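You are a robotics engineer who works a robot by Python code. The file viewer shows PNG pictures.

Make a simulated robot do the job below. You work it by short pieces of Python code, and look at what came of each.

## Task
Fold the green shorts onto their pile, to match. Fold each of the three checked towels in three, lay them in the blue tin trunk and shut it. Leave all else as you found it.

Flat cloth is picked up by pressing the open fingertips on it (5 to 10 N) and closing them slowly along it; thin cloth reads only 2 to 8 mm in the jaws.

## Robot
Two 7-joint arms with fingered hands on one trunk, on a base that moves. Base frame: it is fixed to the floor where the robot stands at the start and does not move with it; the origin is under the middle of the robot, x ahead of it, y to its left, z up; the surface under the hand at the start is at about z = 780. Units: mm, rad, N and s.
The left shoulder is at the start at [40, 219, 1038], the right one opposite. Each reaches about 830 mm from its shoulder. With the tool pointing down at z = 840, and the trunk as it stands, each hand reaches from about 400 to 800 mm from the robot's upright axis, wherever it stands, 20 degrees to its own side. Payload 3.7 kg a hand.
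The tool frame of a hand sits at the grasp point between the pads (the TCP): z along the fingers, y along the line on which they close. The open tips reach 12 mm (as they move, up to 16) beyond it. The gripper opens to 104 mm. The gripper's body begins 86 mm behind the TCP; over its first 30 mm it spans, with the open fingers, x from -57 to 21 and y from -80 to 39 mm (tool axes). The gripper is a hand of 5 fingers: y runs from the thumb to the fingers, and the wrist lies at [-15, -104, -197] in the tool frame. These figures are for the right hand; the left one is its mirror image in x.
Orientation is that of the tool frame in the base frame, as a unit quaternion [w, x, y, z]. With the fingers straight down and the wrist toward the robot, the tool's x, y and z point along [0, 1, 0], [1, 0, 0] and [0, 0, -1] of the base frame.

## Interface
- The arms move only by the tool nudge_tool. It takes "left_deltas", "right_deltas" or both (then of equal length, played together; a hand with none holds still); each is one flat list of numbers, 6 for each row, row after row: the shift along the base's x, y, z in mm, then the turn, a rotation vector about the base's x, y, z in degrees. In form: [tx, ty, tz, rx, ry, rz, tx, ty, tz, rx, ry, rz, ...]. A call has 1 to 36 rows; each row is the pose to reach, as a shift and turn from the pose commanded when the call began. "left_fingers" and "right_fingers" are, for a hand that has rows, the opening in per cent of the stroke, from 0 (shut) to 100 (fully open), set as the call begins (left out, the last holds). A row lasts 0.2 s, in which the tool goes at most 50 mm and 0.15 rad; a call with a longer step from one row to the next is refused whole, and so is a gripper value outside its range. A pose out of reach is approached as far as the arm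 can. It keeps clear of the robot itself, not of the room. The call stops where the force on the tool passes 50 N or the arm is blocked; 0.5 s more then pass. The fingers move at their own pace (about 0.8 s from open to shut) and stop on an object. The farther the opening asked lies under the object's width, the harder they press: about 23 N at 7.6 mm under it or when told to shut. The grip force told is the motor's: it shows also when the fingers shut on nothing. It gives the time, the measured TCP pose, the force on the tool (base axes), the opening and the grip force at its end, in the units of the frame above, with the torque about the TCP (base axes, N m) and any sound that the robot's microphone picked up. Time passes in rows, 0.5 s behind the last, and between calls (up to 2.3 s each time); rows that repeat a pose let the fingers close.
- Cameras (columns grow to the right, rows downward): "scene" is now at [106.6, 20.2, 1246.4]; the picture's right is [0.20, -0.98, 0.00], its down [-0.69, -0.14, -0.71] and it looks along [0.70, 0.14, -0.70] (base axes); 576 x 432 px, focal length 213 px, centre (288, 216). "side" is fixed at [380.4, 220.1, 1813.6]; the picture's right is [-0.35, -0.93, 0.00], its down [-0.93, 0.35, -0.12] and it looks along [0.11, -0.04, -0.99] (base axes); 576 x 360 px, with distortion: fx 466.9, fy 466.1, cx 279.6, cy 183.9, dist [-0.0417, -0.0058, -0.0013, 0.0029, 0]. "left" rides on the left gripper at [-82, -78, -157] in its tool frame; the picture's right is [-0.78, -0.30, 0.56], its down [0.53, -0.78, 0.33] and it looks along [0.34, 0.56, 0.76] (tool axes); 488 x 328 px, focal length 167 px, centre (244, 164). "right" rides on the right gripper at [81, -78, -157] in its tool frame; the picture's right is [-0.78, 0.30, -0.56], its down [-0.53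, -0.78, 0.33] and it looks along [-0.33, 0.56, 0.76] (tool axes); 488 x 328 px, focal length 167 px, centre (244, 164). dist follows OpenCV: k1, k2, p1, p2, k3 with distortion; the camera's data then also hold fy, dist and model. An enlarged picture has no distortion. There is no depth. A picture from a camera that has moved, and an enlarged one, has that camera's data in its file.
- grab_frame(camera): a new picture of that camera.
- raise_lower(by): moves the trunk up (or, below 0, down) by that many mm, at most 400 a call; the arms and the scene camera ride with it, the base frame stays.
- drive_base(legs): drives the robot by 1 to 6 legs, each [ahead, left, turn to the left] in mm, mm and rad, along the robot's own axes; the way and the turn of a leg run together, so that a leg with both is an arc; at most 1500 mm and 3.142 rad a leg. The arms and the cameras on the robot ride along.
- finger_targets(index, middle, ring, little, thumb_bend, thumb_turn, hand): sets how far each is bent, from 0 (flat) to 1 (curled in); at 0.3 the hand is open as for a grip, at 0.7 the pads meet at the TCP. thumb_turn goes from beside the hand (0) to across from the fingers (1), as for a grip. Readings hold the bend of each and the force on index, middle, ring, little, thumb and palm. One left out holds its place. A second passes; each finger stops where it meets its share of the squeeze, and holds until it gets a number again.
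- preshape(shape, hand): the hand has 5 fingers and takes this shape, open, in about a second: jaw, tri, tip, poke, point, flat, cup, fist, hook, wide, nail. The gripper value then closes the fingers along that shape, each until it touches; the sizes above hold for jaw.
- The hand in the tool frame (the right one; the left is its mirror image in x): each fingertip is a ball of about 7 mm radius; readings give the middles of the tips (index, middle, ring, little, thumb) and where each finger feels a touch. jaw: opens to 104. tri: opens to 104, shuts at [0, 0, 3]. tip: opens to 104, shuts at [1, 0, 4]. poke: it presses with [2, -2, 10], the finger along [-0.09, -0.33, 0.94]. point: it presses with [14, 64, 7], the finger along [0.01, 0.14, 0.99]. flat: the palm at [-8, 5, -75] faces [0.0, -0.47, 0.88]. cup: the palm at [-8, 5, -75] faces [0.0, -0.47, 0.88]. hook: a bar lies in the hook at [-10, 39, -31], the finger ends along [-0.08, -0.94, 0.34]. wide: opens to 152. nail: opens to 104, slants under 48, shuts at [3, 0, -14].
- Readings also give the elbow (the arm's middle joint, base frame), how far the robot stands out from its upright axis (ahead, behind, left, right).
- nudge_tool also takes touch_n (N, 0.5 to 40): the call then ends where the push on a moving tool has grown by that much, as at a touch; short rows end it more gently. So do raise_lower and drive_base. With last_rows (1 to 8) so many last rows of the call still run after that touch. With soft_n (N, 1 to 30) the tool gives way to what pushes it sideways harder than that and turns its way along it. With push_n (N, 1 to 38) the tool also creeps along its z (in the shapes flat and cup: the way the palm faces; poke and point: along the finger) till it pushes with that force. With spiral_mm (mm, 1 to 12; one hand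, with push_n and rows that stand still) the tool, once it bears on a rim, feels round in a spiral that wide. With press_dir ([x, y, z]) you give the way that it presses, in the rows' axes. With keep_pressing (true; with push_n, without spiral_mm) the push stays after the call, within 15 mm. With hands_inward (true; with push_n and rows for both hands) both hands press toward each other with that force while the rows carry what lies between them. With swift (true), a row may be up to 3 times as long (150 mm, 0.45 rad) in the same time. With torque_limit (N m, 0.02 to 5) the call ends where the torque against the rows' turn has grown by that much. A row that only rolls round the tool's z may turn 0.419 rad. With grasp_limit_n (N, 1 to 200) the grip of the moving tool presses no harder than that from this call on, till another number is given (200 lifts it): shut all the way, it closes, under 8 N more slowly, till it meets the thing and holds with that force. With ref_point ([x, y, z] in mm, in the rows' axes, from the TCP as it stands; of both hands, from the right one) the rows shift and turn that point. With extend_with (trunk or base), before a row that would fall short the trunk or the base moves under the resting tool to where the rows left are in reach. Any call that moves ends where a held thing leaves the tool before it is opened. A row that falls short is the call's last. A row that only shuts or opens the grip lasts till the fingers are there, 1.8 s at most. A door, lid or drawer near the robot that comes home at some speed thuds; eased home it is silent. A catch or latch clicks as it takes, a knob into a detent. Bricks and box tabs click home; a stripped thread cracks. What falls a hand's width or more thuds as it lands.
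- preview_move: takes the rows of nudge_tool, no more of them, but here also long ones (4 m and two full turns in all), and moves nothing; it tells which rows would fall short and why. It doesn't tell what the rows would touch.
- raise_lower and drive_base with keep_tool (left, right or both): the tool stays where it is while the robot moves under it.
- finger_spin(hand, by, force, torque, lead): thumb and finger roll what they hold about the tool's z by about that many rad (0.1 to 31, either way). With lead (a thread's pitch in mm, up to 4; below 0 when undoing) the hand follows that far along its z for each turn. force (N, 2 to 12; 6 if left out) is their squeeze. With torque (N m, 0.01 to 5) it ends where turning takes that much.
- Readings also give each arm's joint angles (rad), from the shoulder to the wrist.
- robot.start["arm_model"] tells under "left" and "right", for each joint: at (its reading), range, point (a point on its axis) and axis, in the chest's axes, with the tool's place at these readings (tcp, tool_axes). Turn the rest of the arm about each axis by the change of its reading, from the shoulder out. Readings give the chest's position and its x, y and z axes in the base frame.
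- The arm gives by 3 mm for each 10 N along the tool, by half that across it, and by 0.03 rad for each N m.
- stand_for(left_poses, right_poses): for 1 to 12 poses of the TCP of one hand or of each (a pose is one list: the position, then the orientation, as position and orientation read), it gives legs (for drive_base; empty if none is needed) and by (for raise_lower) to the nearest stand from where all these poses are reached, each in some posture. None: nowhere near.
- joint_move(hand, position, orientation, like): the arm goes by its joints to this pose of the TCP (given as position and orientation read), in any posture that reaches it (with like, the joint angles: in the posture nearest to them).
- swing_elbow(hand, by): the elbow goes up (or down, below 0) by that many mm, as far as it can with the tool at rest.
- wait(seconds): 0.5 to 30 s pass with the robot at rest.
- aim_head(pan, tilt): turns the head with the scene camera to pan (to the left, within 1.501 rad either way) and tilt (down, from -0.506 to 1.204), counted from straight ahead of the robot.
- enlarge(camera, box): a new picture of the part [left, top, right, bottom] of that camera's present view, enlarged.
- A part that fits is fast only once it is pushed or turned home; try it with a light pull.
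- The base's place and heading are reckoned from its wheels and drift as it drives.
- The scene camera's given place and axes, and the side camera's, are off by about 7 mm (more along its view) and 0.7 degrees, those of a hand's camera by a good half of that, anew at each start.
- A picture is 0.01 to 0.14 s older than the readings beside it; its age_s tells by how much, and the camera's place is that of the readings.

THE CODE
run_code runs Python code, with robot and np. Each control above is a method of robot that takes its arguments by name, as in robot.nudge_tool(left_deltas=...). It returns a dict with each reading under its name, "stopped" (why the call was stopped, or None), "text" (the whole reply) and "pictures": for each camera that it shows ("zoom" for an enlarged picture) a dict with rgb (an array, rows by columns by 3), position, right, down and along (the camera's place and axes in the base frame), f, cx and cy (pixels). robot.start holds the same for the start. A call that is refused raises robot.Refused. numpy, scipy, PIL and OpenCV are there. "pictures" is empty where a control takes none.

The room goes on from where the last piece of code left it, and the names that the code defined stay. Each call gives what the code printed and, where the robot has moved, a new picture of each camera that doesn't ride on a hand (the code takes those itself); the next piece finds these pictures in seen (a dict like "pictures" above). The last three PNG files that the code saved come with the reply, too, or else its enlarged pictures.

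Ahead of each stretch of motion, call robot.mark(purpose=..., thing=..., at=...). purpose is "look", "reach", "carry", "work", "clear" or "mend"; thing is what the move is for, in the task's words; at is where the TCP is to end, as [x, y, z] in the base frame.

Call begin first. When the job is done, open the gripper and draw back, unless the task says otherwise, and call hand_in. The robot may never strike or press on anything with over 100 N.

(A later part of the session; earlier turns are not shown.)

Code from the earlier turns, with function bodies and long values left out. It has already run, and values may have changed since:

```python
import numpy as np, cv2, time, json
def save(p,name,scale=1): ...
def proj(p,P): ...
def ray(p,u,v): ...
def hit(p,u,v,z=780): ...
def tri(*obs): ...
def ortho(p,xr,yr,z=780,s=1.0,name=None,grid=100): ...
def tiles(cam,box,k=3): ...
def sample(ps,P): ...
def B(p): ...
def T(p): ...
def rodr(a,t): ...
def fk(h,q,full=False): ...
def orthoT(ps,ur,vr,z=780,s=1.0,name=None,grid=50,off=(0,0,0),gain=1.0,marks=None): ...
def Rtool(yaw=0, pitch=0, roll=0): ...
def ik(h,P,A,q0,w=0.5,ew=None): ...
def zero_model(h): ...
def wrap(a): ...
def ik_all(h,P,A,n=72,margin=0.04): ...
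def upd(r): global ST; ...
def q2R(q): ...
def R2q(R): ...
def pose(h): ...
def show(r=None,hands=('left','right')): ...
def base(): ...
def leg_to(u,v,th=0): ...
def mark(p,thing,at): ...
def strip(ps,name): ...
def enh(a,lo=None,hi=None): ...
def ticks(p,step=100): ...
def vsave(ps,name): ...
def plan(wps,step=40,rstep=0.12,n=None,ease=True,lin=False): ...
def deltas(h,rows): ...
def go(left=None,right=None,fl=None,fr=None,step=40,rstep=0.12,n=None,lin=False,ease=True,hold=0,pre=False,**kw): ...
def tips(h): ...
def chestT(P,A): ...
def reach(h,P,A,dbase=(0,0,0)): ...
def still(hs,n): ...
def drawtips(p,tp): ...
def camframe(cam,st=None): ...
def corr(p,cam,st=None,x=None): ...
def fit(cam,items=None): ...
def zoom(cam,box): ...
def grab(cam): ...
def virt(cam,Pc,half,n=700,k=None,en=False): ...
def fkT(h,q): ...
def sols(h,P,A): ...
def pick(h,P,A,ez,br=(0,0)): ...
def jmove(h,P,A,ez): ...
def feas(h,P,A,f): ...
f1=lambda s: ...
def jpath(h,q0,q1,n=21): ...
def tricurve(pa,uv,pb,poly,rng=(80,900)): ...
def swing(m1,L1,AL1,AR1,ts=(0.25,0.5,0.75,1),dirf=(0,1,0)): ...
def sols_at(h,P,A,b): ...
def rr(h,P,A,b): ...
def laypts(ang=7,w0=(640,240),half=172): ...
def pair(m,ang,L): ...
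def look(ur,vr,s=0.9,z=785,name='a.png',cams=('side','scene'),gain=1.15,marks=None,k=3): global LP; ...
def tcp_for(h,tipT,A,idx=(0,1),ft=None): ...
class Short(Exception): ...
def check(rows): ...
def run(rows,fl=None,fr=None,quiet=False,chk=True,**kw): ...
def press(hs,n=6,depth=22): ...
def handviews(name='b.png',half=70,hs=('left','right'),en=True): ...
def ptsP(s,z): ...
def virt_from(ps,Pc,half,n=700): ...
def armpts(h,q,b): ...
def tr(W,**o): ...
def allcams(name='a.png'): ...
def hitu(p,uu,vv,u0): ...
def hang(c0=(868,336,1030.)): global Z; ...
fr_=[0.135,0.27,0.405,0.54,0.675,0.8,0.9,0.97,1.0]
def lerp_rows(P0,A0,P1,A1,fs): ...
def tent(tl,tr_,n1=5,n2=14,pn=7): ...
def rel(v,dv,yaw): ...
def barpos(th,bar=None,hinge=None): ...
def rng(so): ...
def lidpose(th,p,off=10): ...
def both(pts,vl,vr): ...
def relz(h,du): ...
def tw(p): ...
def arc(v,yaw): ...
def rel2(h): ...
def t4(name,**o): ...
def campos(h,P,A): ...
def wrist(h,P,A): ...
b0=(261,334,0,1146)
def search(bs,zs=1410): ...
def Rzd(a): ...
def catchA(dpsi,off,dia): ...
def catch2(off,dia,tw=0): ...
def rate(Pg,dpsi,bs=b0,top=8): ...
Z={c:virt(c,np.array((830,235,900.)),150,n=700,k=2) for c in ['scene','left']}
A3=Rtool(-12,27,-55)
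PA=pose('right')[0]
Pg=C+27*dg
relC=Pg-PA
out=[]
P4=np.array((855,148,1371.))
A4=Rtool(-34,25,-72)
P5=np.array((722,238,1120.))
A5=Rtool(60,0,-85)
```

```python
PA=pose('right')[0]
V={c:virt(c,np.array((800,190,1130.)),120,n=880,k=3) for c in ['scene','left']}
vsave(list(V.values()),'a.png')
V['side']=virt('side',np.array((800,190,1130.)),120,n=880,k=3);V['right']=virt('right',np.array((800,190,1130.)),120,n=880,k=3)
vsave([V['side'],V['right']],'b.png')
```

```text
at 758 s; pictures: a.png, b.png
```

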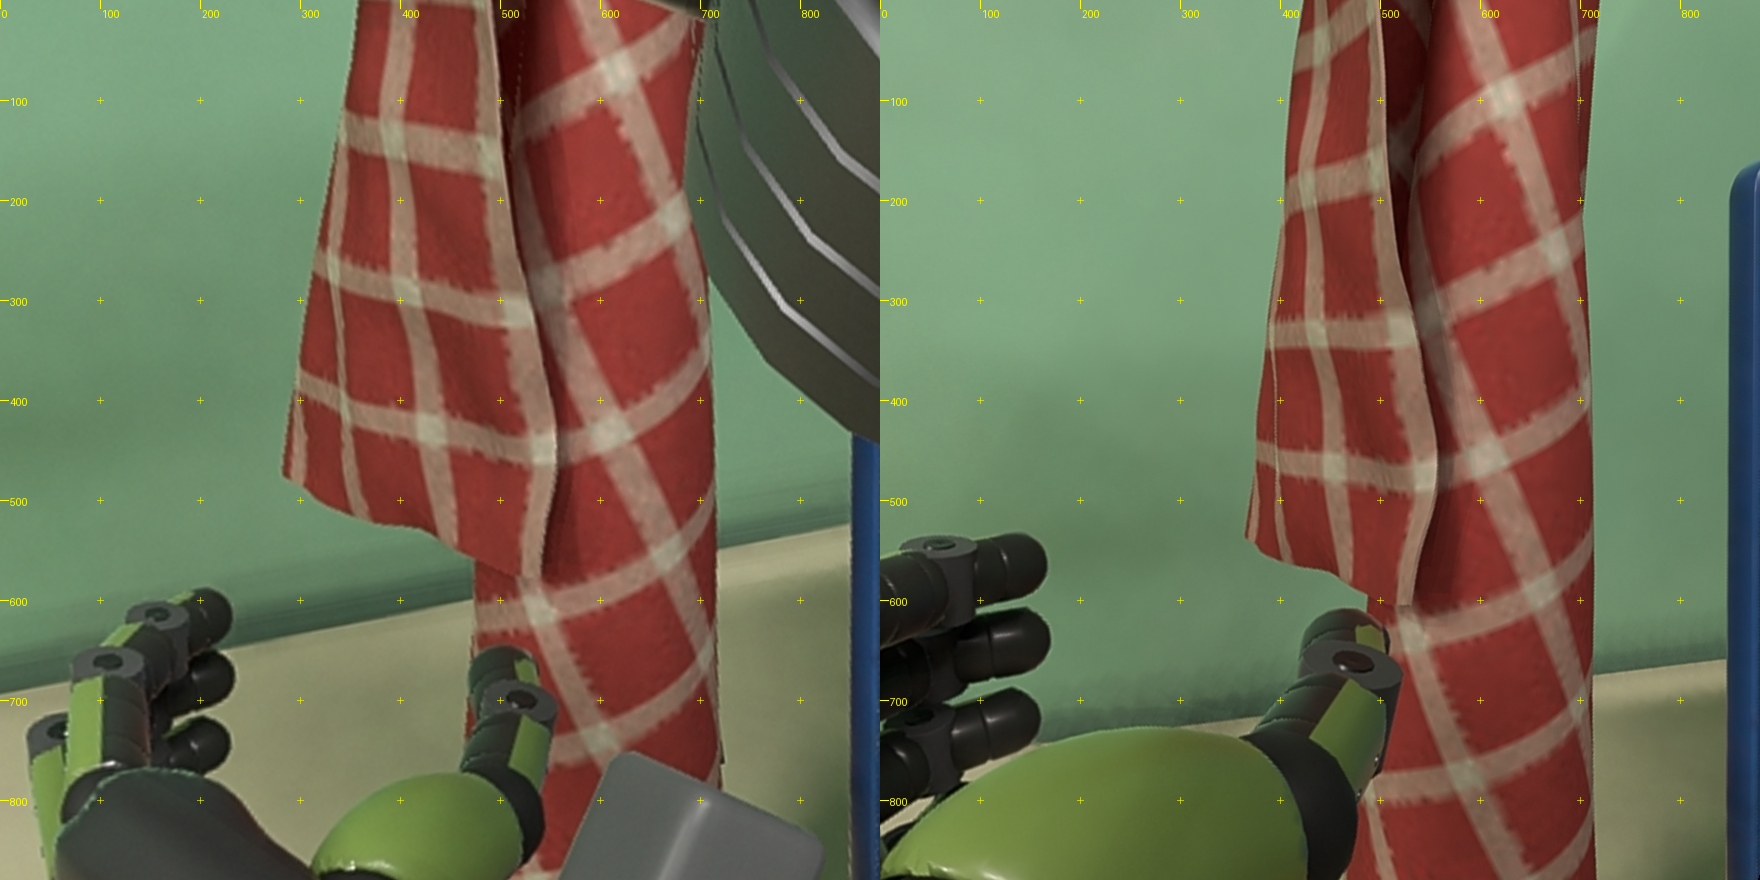

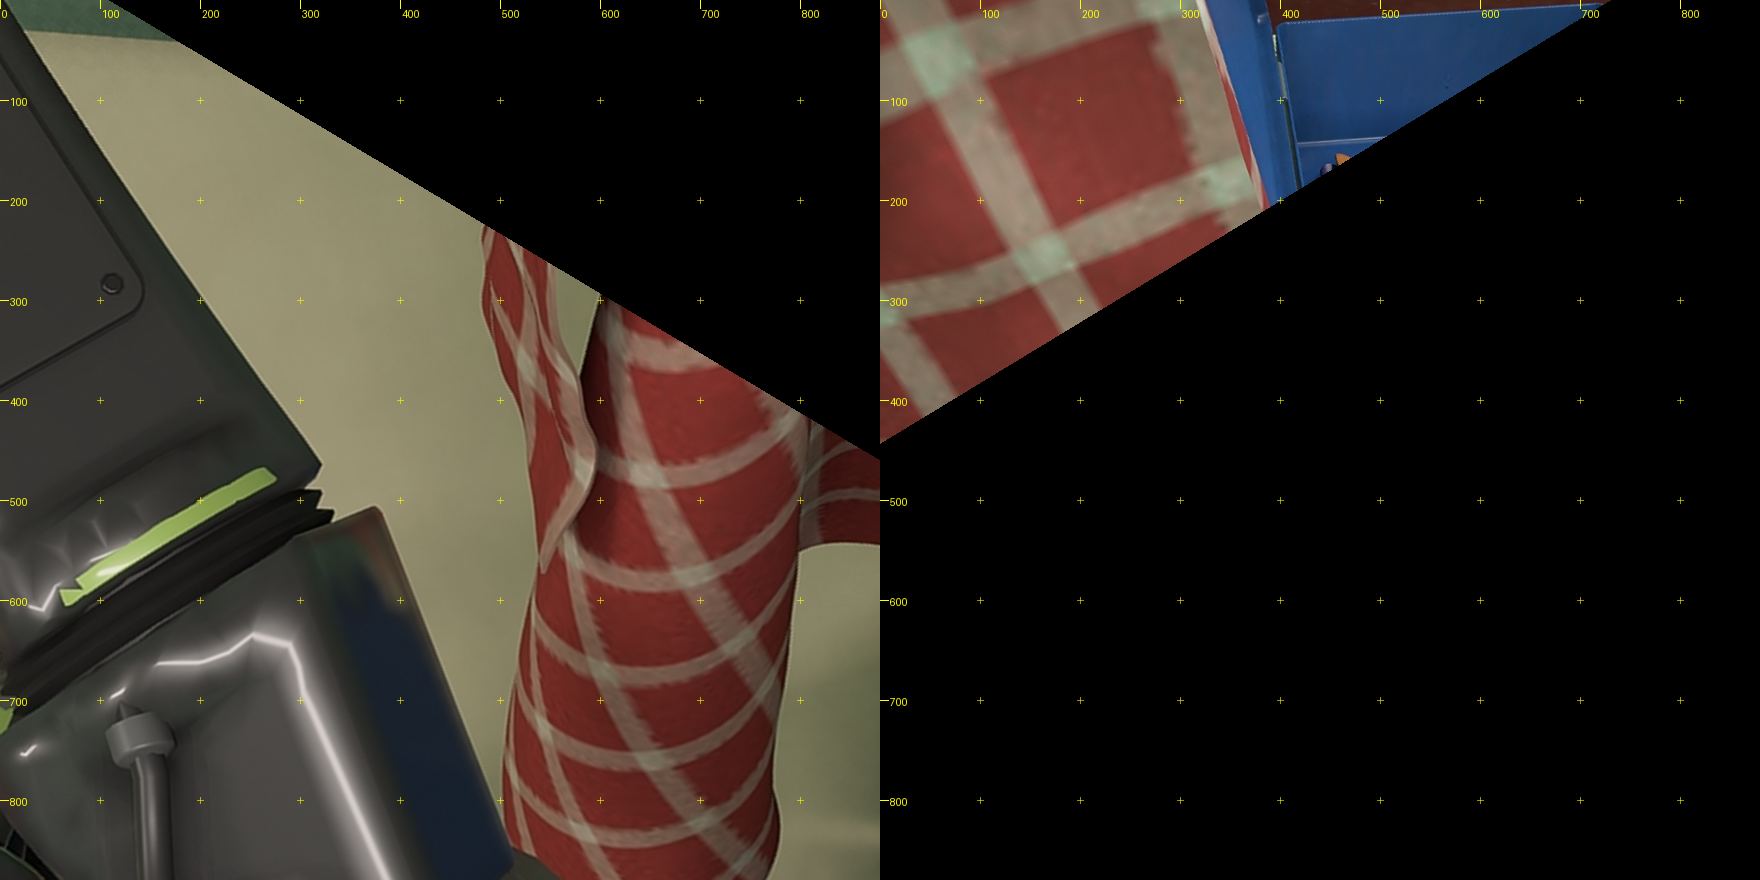

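```python
C=t4('corner',scene=(541,578),left=(533,605))
t4('corner+side',scene=(541,578),left=(533,605),side=(543,574))
X1=t4('x1',scene=(431,432),left=(455,468))
X2=t4('x2',scene=(345,410),left=(395,458))
E1=t4('e1',scene=(449,547),left=(467,581))
S1=t4('s1',scene=(557,448),left=(557,476))
t4('s1+side',scene=(557,448),left=(557,476),side=(596,462))
S2=t4('s2',scene=(535,316),left=(537,330))
t4('s2+side',scene=(535,316),left=(537,330),side=(573,365))
B1=t4('body1',scene=(610,435),left=(607,460))
t4('body1+side',scene=(610,435),left=(607,460),side=(645,475))
B2=t4('body2',scene=(667,555),left=(658,585))
t4('body2+side',scene=(667,555),left=(658,585),side=(693,580))
B3=t4('body3',scene=(538,607),left=(533,632))
t4('body3+side',scene=(538,607),left=(533,632),side=(575,560))
print(T(V['side']['position']).round(),T(V['scene']['position']).round(),T(V['left']['position']).round())
```

```text
corner: [ 799.  161. 1078.] [1.6, 1.6] from hand 299.0
corner+side: [ 788.  163. 1084.] [2.4, 3.1, 4.2] from hand 296.0
x1: [ 852.  175. 1102.] [0.8, 0.8] from hand 271.0
x2: [ 892.  190. 1093.] [2.2, 2.2] from hand 284.0
e1: [ 845.  172. 1064.] [0.4, 0.4] from hand 309.0
s1: [ 816.  150. 1111.] [0.9, 0.9] from hand 264.0
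s1+side: [ 809.  150. 1114.] [2.0, 2.6, 4.0] from hand 263.0
s2: [ 812.  159. 1157.] [0.6, 0.6] from hand 220.0
s2+side: [ 812.  158. 1156.] [0.7, 1.8, 2.4] from hand 220.0
body1: [ 806.  138. 1119.] [1.1, 1.1] from hand 258.0
body1+side: [ 803.  137. 1119.] [1.5, 3.0, 4.2] from hand 259.0
body2: [ 792.  125. 1084.] [1.7, 1.7] from hand 296.0
body2+side: [ 792.  122. 1082.] [1.5, 4.6, 6.0] from hand 298.0
body3: [ 795.  163. 1071.] [0.9, 0.9] from hand 307.0
body3+side: [ 804.  156. 1064.] [1.9, 4.4, 6.2] from hand 313.0
[ 414.  155. 1816.] [ 390.  328. 1377.] [ 551.  243. 1212.]
at 758 s; pictures: none, as the robot has not moved
```

```python
A6=Rtool(63,0,-85);P6=np.array((781,182,1086.))
print([(s[1].round(),s[0][5].round(2)) for s in sols_at('left',(828,172,1092),Rtool(66,0,-85),b0)][:6])
r=go(left=[(P6,A6)],n=6,fl=40,hold=2)
print(np.round(tips('left')))
V={c:virt(c,np.array((800,165,1092.)),70,n=600,k=5) for c in ['scene','left','side']}
vsave([drawtips(p,tips('left')) for p in V.values()],'a.png')
```

```text
[(array([ 577.,  443., 1033.]), np.float64(-1.78))]
left T [ 781.7  181.  1086.2] z [ 0.89 -0.45 -0.08] y [0.46 0.89 0.  ] F [ 0.   0.6 -0.1] w 42.3 gf 0.0 ff [0.0, 0.0, 0.1, 0.0, 0.1, 0.0] el [ 578.  462. 1007.] q [ 1.1  -0.22 -1.36  1.61 -0.5  -1.89  2.79]
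[[ 798.  203. 1092.]
 [ 797.  205. 1074.]
 [ 793.  208. 1058.]
 [ 781.  216. 1046.]
 [ 772.  155. 1085.]]
at 760 s; pictures: scene, side, a.png
```

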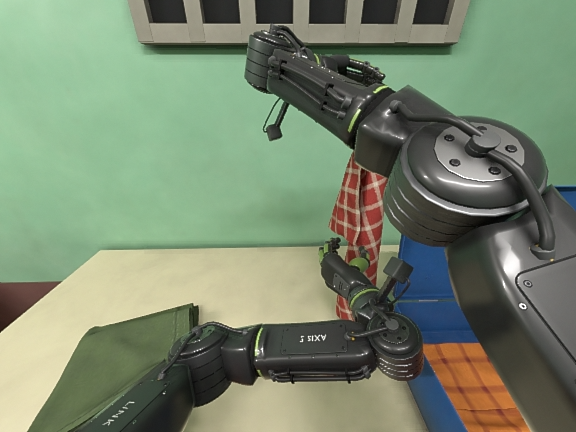

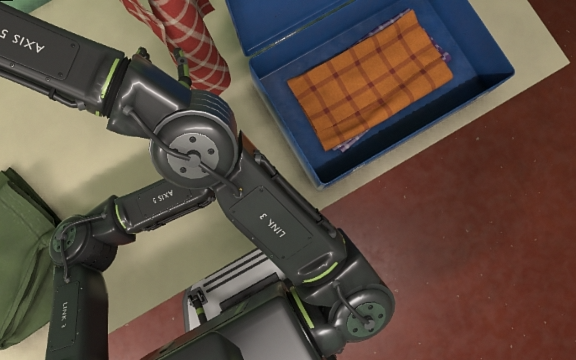

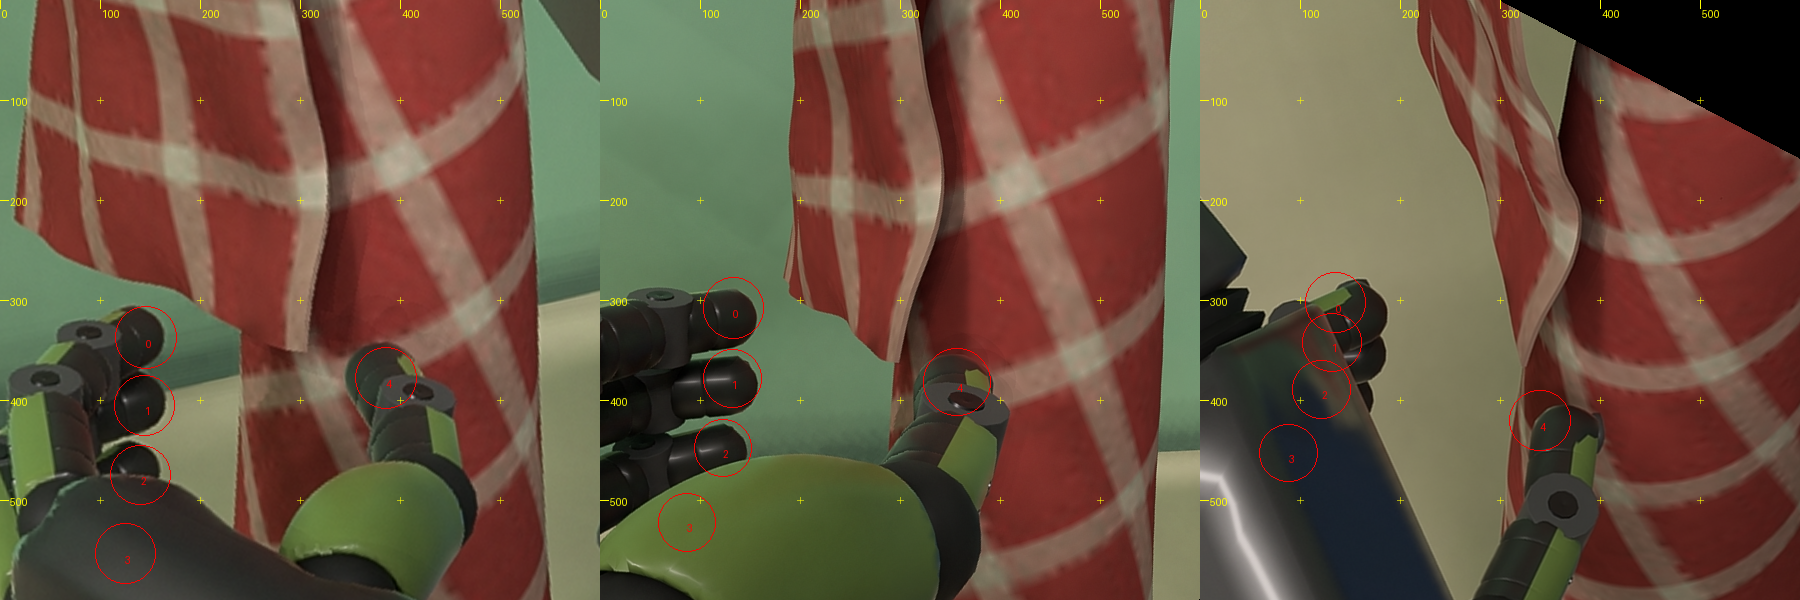

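```python
C=t4('corner',scene=(307,352),left=(298,362))
S1=t4('s1',scene=(327,190),left=(342,200))
X1=t4('x1',scene=(180,165),left=(243,197))
th=np.array(tips('left')[4])
o,d=ray(V['side'],368,432);o=T(o);d=T(d);Xs=o+d*((th-o)@d);print('side offset',(th-Xs).round(1))
o,d=ray(V['side'],322,367);o=T(o)+(th-Xs);d=T(d)
for z in (1075,1082,1089,1096): 
    X=o+d*(z-o[2])/d[2];print(X.round(),proj(V['left'],B(X)).round(),proj(V['scene'],B(X)).round())
```

```text
corner: [ 796.  165. 1079.] [1.0, 1.0] from hand 300.0
s1: [ 811.  154. 1113.] [0.4, 0.4] from hand 263.0
x1: [ 853.  177. 1102.] [1.0, 1.0] from hand 272.0
side offset [2.2 6.6 1. ]
[ 794.  166. 1075.] [297. 377.] [305. 375.]
[ 790.  166. 1082.] [298. 357.] [311. 358.]
[ 787.  166. 1089.] [300. 336.] [317. 341.]
[ 783.  166. 1096.] [301. 314.] [323. 323.]
at 760 s; pictures: none, as the robot has not moved
```

```python
A7=Rtool(66,0,-85)
r=go(left=[((797,179,1084),Rtool(64,0,-85)),((811,177,1086),Rtool(65,0,-85)),((820,176,1090),A7)],n=5,hold=2)
V={c:virt(c,np.array((810,165,1092.)),70,n=600,k=5) for c in ['scene','left','side']}
vsave(list(V.values()),'a.png')
```

```text
left T [ 820.8  176.9 1089.4] z [ 0.91 -0.4  -0.09] y [0.41 0.91 0.  ] F [-0.5 -0.2  0.2] w 42.3 gf 0.1 ff [0.1, 0.0, 0.1, 0.0, 0.0, 0.0] el [ 587.  448. 1043.] q [ 1.2  -0.25 -1.39  1.42 -0.39 -1.85  2.89]
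at 765 s; pictures: scene, side, a.png
```

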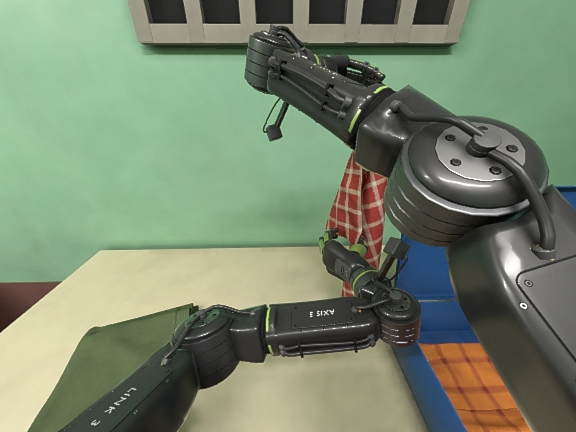

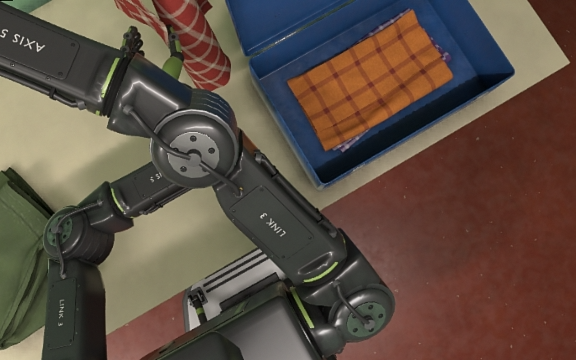

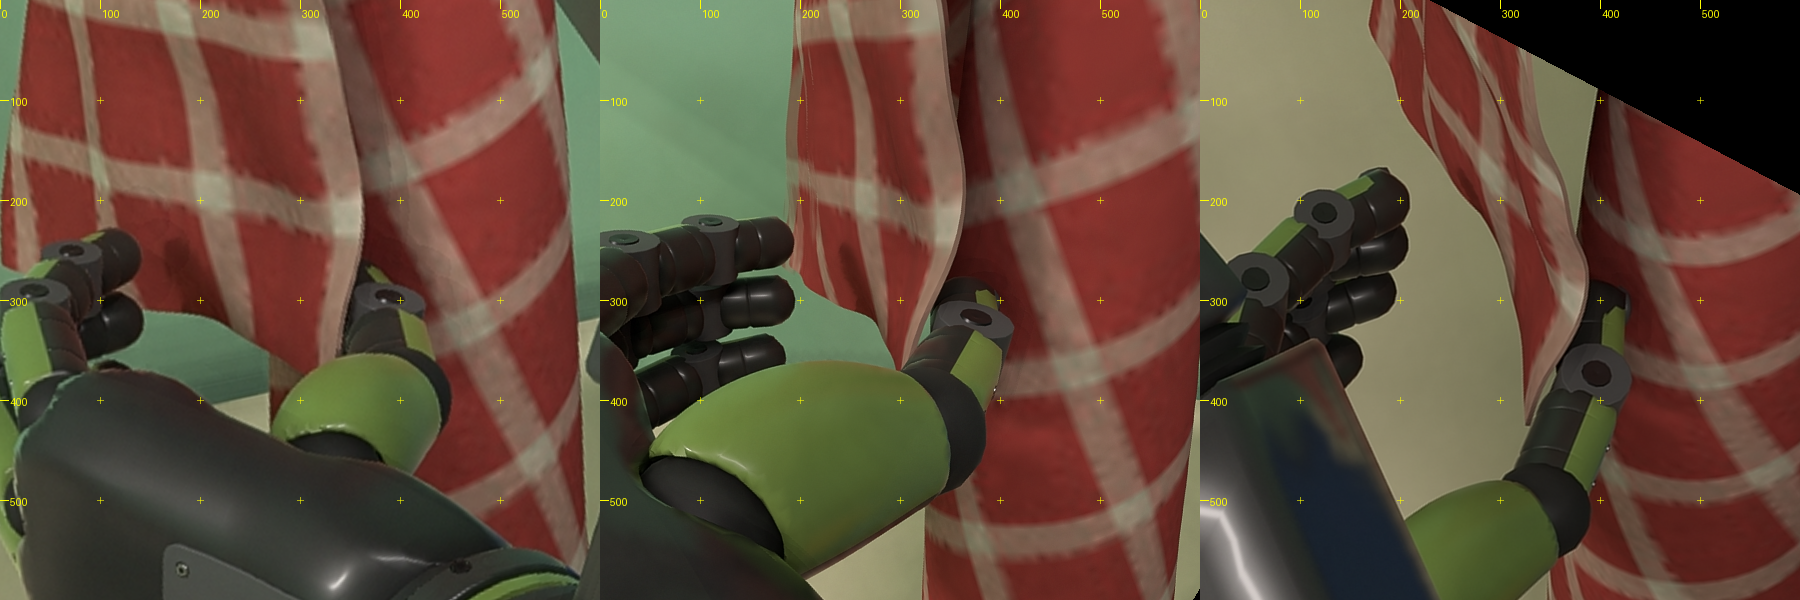

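```python
r=run({'left':[((821,174,1091),A7)]*6},fl=0)
V={c:virt(c,np.array((815,170,1092.)),70,n=600,k=5) for c in ['scene','left','side']}
vsave(list(V.values()),'a.png')
print(np.linalg.norm(pose('left')[0]-pose('right')[0]))
```

```text
left T [ 821.   175.4 1092.6] z [ 0.91 -0.4  -0.09] y [0.41 0.91 0.  ] F [-0.8 -0.7  0.1] w 3.8 gf 0.0 ff [0.0, 0.0, 0.0, 0.0, 0.1, 0.0] el [ 584.  449. 1041.] q [ 1.21 -0.26 -1.38  1.42 -0.39 -1.85  2.89]
282.7476790355671
at 770 s; pictures: scene, side, a.png
```

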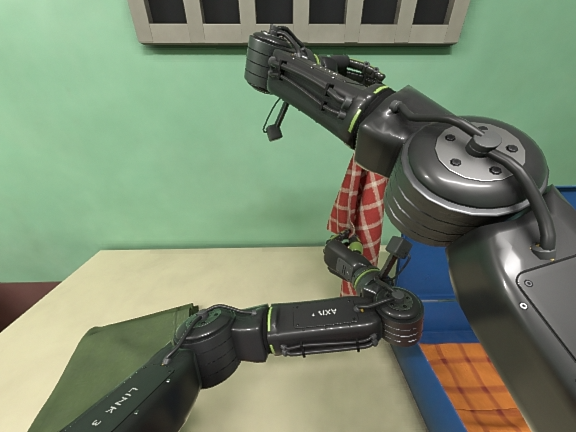

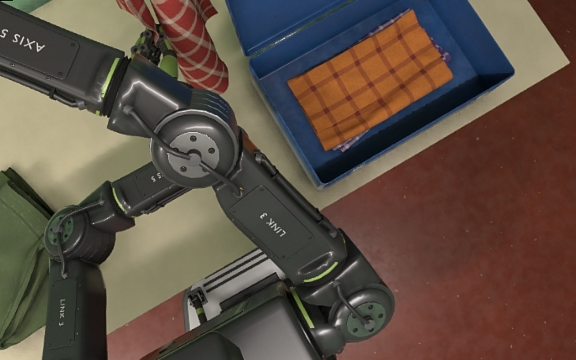

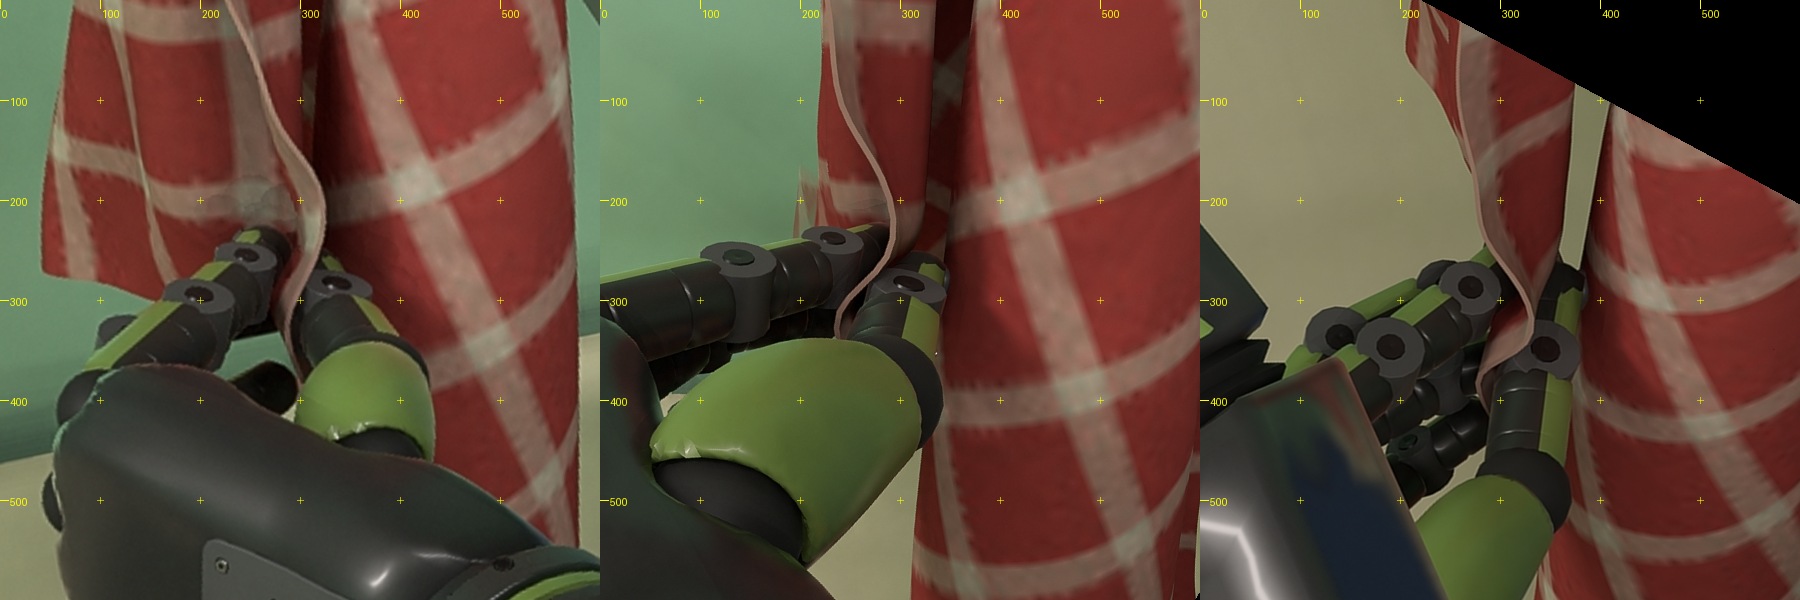

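```python
mark('carry','red checked towel',(862,336,1320))
r=upd(robot.drive_base(legs=[leg_to(135,335)]));print(r['stopped'],base());show()
wl,wr=swing((860,336,1322),272,Rtool(-5,35,-20),Rtool(5,35,20))
b1=tuple(base()[0])+(0,1146)
for a,b in zip(wl,wr): print(a[0].round(),b[0].round(),rng(sols_at('left',*a,b1)),rng(sols_at('right',*b,b1)))
rows=go(left=wl,right=wr,pre=True,step=25,rstep=0.1)
print([round(np.linalg.norm(np.array(a[0])-np.array(b[0]))) for a,b in zip(rows['left'],rows['right'])])
```

```text
None (array([136.5, 332.4]), 0.004, 1145.4)
left T [ 696.3  180.4 1092.1] z [ 0.91 -0.39 -0.09] y [0.4  0.92 0.  ] F [-0.   0.3  0.8] w 0.3 gf 23.2 ff [0.1, 0.0, 0.0, 0.0, 0.0, 0.0] el [ 459.  454. 1042.] q [ 1.21 -0.26 -1.38  1.42 -0.39 -1.85  2.89]
right T [ 731.4  154.8 1371.7] z [-0.13 -0.95 -0.28] y [ 0.98 -0.17  0.13] F [-0.1  0.2 -0.5] w 0.2 gf 22.9 ff [0.0, 0.0, 0.1, 0.1, 0.0, 0.0] el [ 436.  192. 1311.] q [ 2.16 -0.18 -1.76  0.49  0.61 -1.82 -0.07]
[ 735.  272. 1130.] [ 766.  147. 1379.] (9, 990, 1343, np.float64(0.15)) None
[ 775.  354. 1184.] [ 799.  149. 1370.] (13, 967, 1306, np.float64(0.46)) (15, 1294, 1369, np.float64(0.02))
[ 817.  422. 1250.] [ 830.  166. 1349.] (16, 1051, 1369, np.float64(0.58)) (16, 1241, 1376, np.float64(0.27))
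[ 860.  472. 1322.] [ 860.  200. 1322.] (17, 1176, 1356, np.float64(0.45)) (18, 1176, 1367, np.float64(0.42))
20 rows: every row is in reach
left fingertips at the last pose, as now bent (base frame): [[772.0, 604.0, 1323.0], [771.0, 618.0, 1317.0], [765.0, 637.0, 1313.0], [759.0, 655.0, 1318.0], [764.0, 607.0, 1316.0]]
right fingertips at the last pose, as now bent (base frame): [[819.0, 351.0, 1323.0], [820.0, 332.0, 1316.0], [820.0, 317.0, 1312.0], [820.0, 299.0, 1317.0], [814.0, 343.0, 1319.0]]
[283, 282, 281, 281, 280, 280, 279, 278, 277, 278, 277, 277, 276, 275, 275, 274, 273, 273, 272, 272]
at 773 s; pictures: scene, side
```

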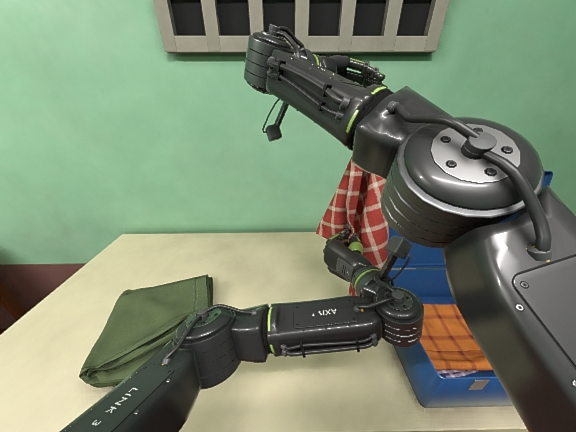

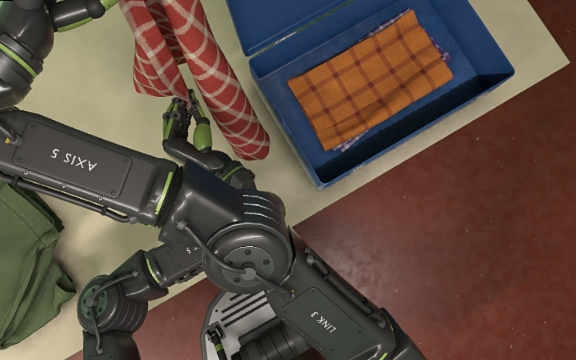

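```python
N=len(rows['left'])
for i in range(N):
    (a,Aa),(b,Ab)=rows['left'][i],rows['right'][i];e=(np.array(b)-a)/np.linalg.norm(np.array(b)-a)
    s=16*np.sin(np.pi*(i+1)/N)**0.5 if i<N-1 else 0
    rows['left'][i]=(np.array(a)+e*s,Aa)
for h in rows: rows[h]+=[rows[h][-1]]*4
mark('work','red checked towel',(860,336,1322))
r=run(rows)
```

```text
left T [ 861.1  472.6 1321.7] z [ 0.55 -0.34 -0.77] y [0.83 0.12 0.54] F [-0.1 -0.4  0. ] w 0.3 gf 22.8 ff [0.1, 0.0, 0.1, 0.0, 0.0, 0.1] el [ 455.  669. 1250.] q [ 1.91  0.42 -1.21  0.99  1.08 -0.96  0.8 ]
right T [ 860.1  200.3 1322.1] z [ 0.55  0.33 -0.77] y [ 0.83 -0.13  0.54] F [ 0.7  0.5 -0.1] w 0.2 gf 23.1 ff [0.0, 0.0, 0.0, 0.0, 0.1, 0.0] el [ 460.    7. 1241.] q [ 1.87  0.4  -1.1   1.    0.98 -1.02  0.79]
at 780 s; pictures: scene, side
```

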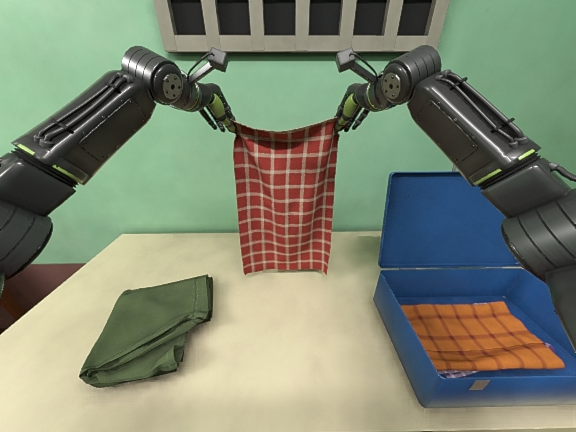

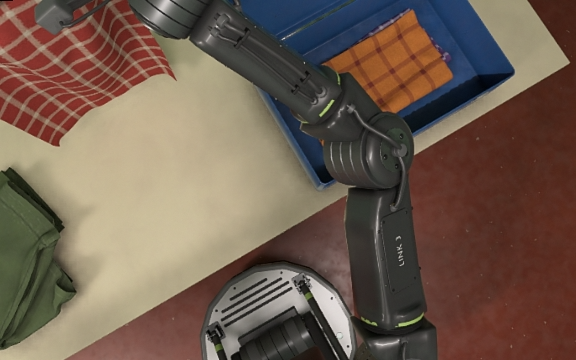

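```python
hang((868,336,1060.));print(np.linalg.norm(pose('left')[0]-pose('right')[0]))
handviews('b.png',70)
```

```text
272.32724799402655
at 783 s; pictures: c.png, b.png
```

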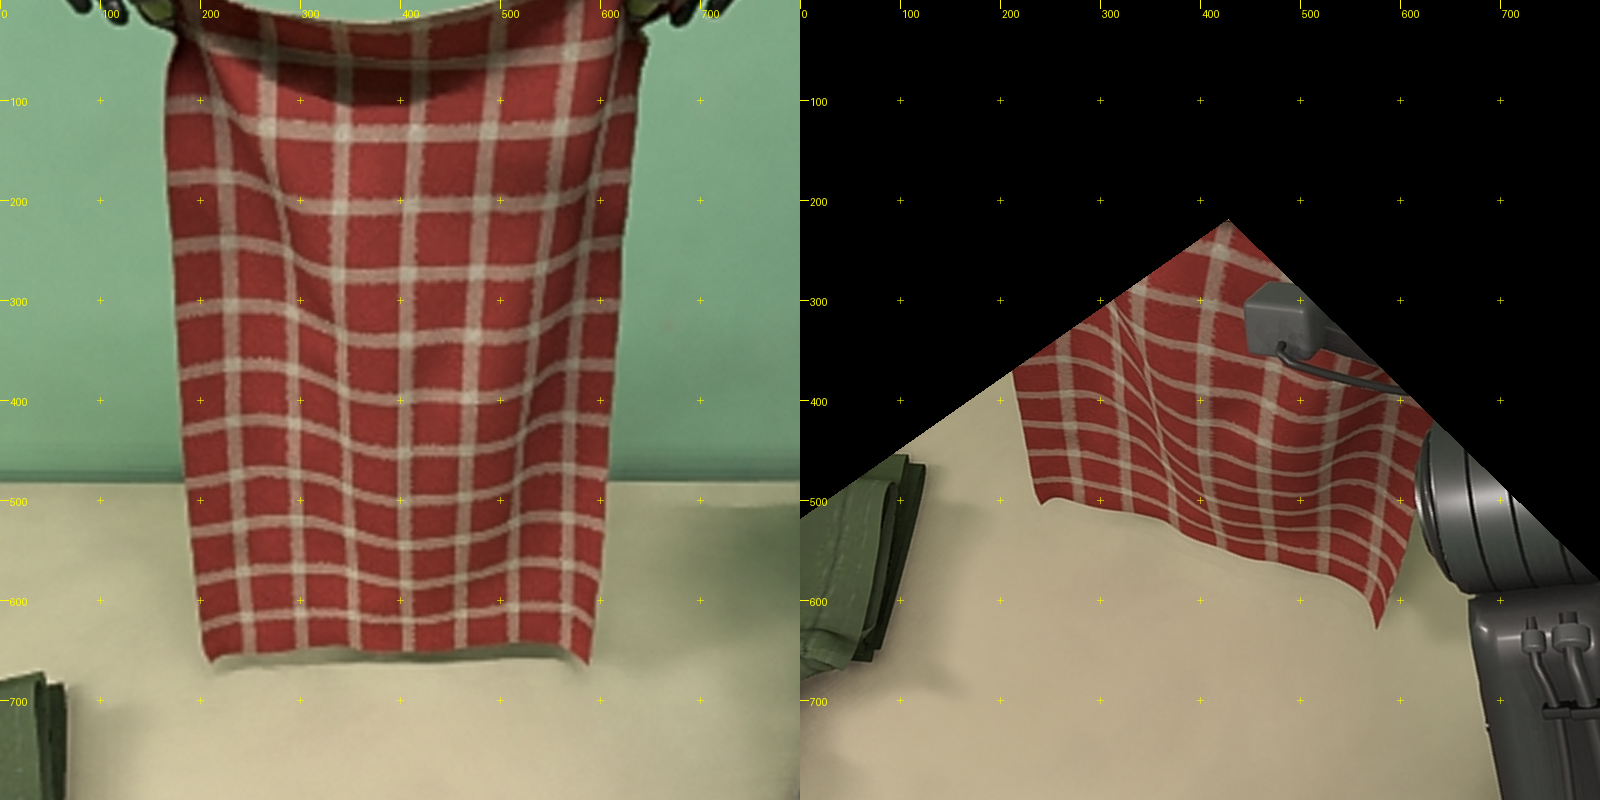

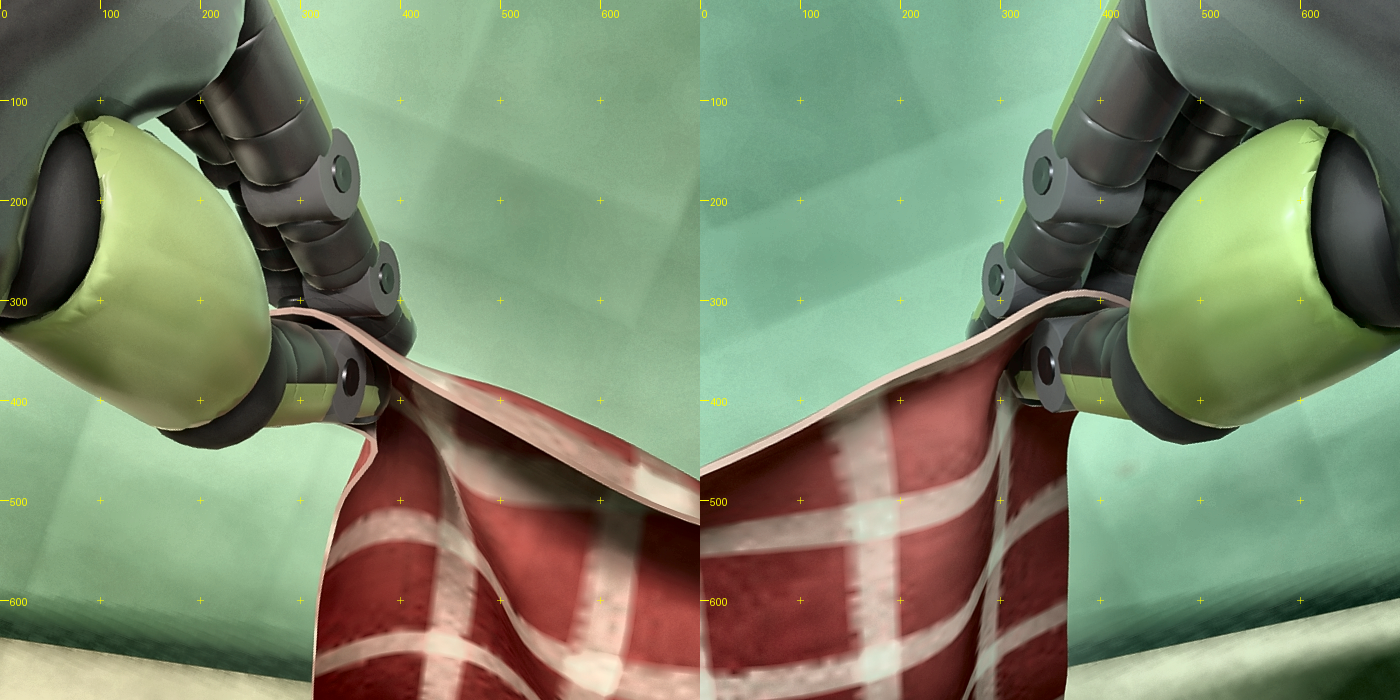

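```python
Zs=dict(Z['side']);Zs['position']=np.array(Z['side']['position'])+B((2.2,6.6,1.0));ZZ={'scene':Z['scene'],'side':Zs}
PA=pose('left')[0]
h1=tr(ZZ,scene=(212,665),side=(241,505));h2=tr(ZZ,scene=(588,665),side=(577,629));h3=tr(ZZ,scene=(408,650),side=(421,549))
tr(ZZ,scene=(248,653),side=(279,503));tr(ZZ,scene=(568,649),side=(570,596))
tr(ZZ,scene=(406,452),side=(405,445));tr(ZZ,scene=(407,398),side=(404,417));tr(ZZ,scene=(408,337),side=(404,385))
print(np.linalg.norm(h1-h2),fr_)
```

```text
[861. 489. 821.] [0.4, 0.4] from hand 501.0
[859. 183. 824.] [2.3, 2.3] from hand 576.0
[881. 328. 819.] [1.2, 1.2] from hand 523.0
[876. 460. 819.] [1.0, 1.0] from hand 503.0
[888. 196. 815.] [0.5, 0.5] from hand 578.0
[ 857.  333. 1025.] [1.1, 1.1] from hand 329.0
[ 853.  332. 1070.] [0.9, 0.9] from hand 288.0
[ 848.  331. 1117.] [0.2, 0.2] from hand 249.0
305.9268866902679 [0.135, 0.27, 0.405, 0.54, 0.675, 0.8, 0.9, 0.97, 1.0]
at 783 s; pictures: none, as the robot has not moved
```

```python
PL,AL=pose('left');PR,AR=pose('right')
rows={'left':lerp_rows(PL,AL,np.array((592,476,1114.)),Rtool(-3,3,-14),fr_),'right':lerp_rows(PR,AR,np.array((592,197,1114.)),Rtool(3,3,14),fr_)}
for h in rows: rows[h]+=[rows[h][-1]]*2
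mark('work','red checked towel',(592,336,1114))
r=run(rows)
r=upd(robot.aim_head(pan=0,tilt=0.9))
look((450,950),(130,560),s=1.7,z=784,cams=('side','scene'))
```

```text
left T [ 591.1  475.6 1116. ] z [ 0.04 -0.24 -0.97] y [ 1.   -0.04  0.05] F [-0.6  0.1  0.2] w 0.3 gf 23.1 ff [0.1, 0.1, 0.0, 0.0, 0.1, 0.0] el [ 375.  796. 1195.] q [ 1.77  0.93 -1.24  2.1   1.37 -1.44  1.22]
right T [ 592.2  197.7 1113.4] z [ 0.04  0.24 -0.97] y [1.   0.04 0.05] F [-0.4 -0.8  0.4] w 0.2 gf 23.0 ff [0.0, 0.1, 0.0, 0.0, 0.0, 0.0] el [ 393. -117. 1176.] q [ 1.65  0.88 -1.1   2.1   1.32 -1.53  1.23]
at 787 s; pictures: scene, side, a.png
```

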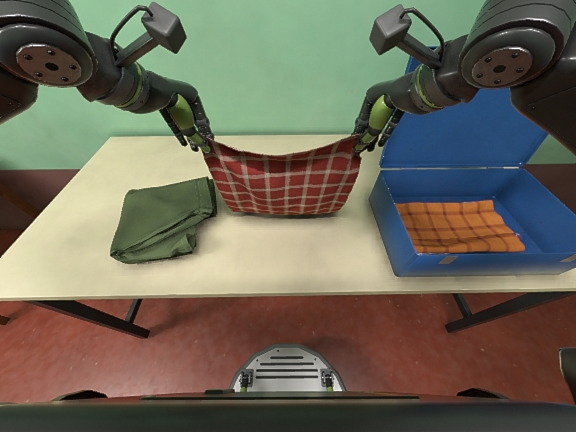

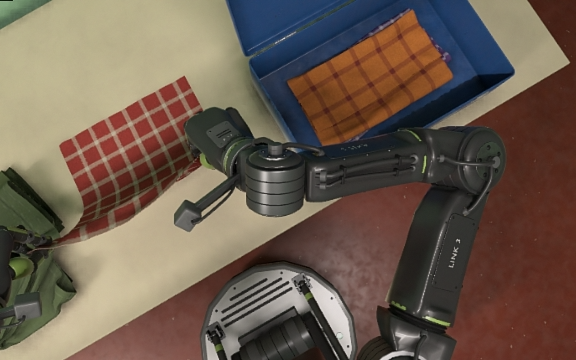

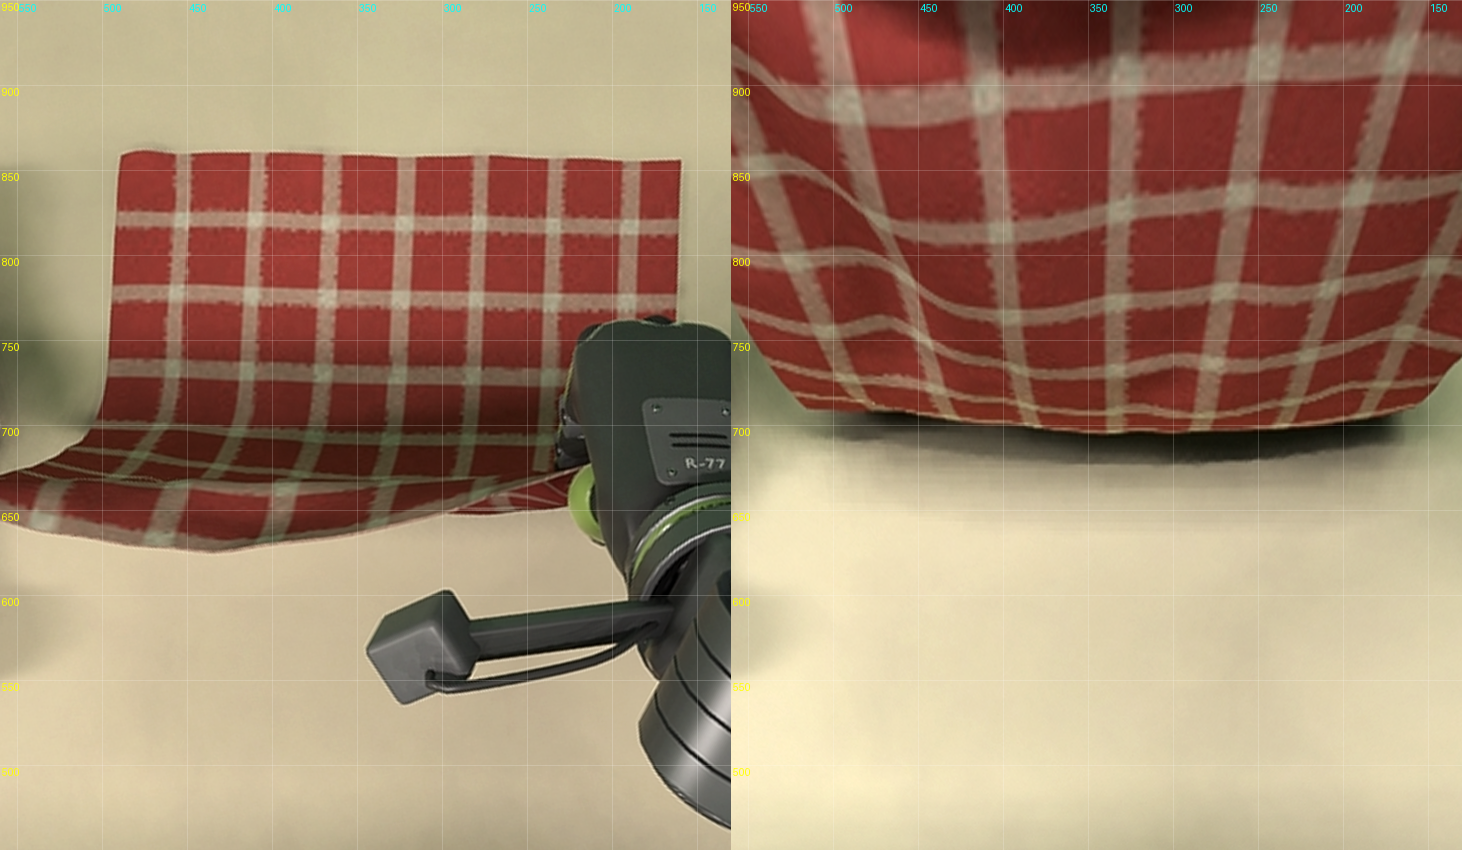

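```python
path=[(537,1020,-5,12),(504,929,-14,10),(552,906,-20,9),(608,864,-22,8),(642,809,-18,7)]
vl,vr=475,194
wl=[((u,vl,z),Rtool(-2,p,-ro)) for u,z,p,ro in path];wr=[((u,vr,z),Rtool(2,p,ro)) for u,z,p,ro in path]
for a,b in zip(wl,wr): print(a[0],rng(sols_at('left',*a,b1)),rng(sols_at('right',*b,b1)))
rows=go(left=wl,right=wr,pre=True,step=28)
```

```text
(537, 475, 1020) (7, 1057, 1318, np.float64(1.03)) (7, 1055, 1316, np.float64(0.99))
(504, 475, 929) (8, 964, 1274, np.float64(1.01)) (7, 1000, 1271, np.float64(0.98))
(552, 475, 906) (8, 968, 1253, np.float64(0.9)) (9, 966, 1286, np.float64(0.88))
(608, 475, 864) (10, 938, 1248, np.float64(0.78)) (10, 936, 1245, np.float64(0.75))
(642, 475, 809) (15, 881, 1204, np.float64(0.71)) (15, 881, 1202, np.float64(0.69))
16 rows: every row is in reach
left fingertips at the last pose, as now bent (base frame): [[554.0, 571.0, 804.0], [550.0, 584.0, 803.0], [548.0, 605.0, 805.0], [552.0, 621.0, 814.0], [545.0, 576.0, 807.0]]
right fingertips at the last pose, as now bent (base frame): [[601.0, 307.0, 805.0], [603.0, 287.0, 804.0], [605.0, 272.0, 807.0], [614.0, 257.0, 815.0], [598.0, 297.0, 808.0]]
at 787 s; pictures: scene, side
```

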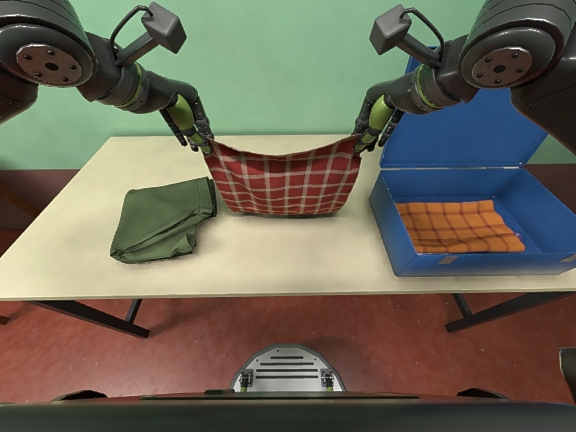

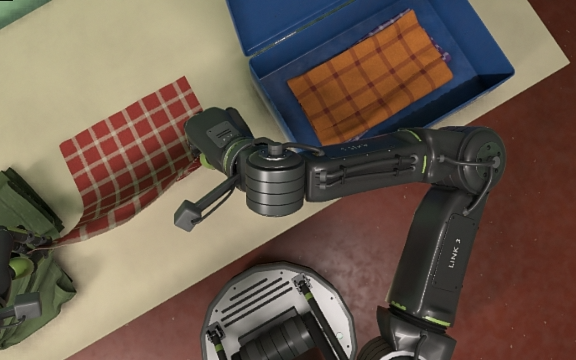

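```python
vl,vr=480,199
wl=[((u+2,vl,z),Rtool(-2,p,-ro)) for u,z,p,ro in path];wr=[((u-2,vr,z),Rtool(2,p,ro)) for u,z,p,ro in path]
mark('work','red checked towel',(642,340,809))
r=go(left=wl,right=wr,step=26,hold=2)
look((450,900),(130,560),s=1.9,z=786,cams=('side','scene'))
handviews('b.png',70)
```

```text
left T [644.4 479.9 809. ] z [-0.32 -0.11 -0.94] y [ 0.95 -0.07 -0.31] F [-0.2 -0.9 -0.3] w 0.3 gf 23.1 ff [0.1, 0.0, 0.1, 0.0, 0.0, 0.0] el [ 420.  746. 1079.] q [ 1.31  0.71 -1.59  1.64  1.15 -1.1   1.  ]
right T [640.2 198.8 810.2] z [-0.32  0.1  -0.94] y [ 0.95  0.07 -0.31] F [-0.1  0.2  0.2] w 0.2 gf 22.8 ff [0.1, 0.0, 0.0, 0.0, 0.0, 0.0] el [ 420.  -75. 1057.] q [ 1.21  0.69 -1.44  1.66  1.08 -1.2   0.99]
at 791 s; pictures: scene, side, a.png, b.png
```

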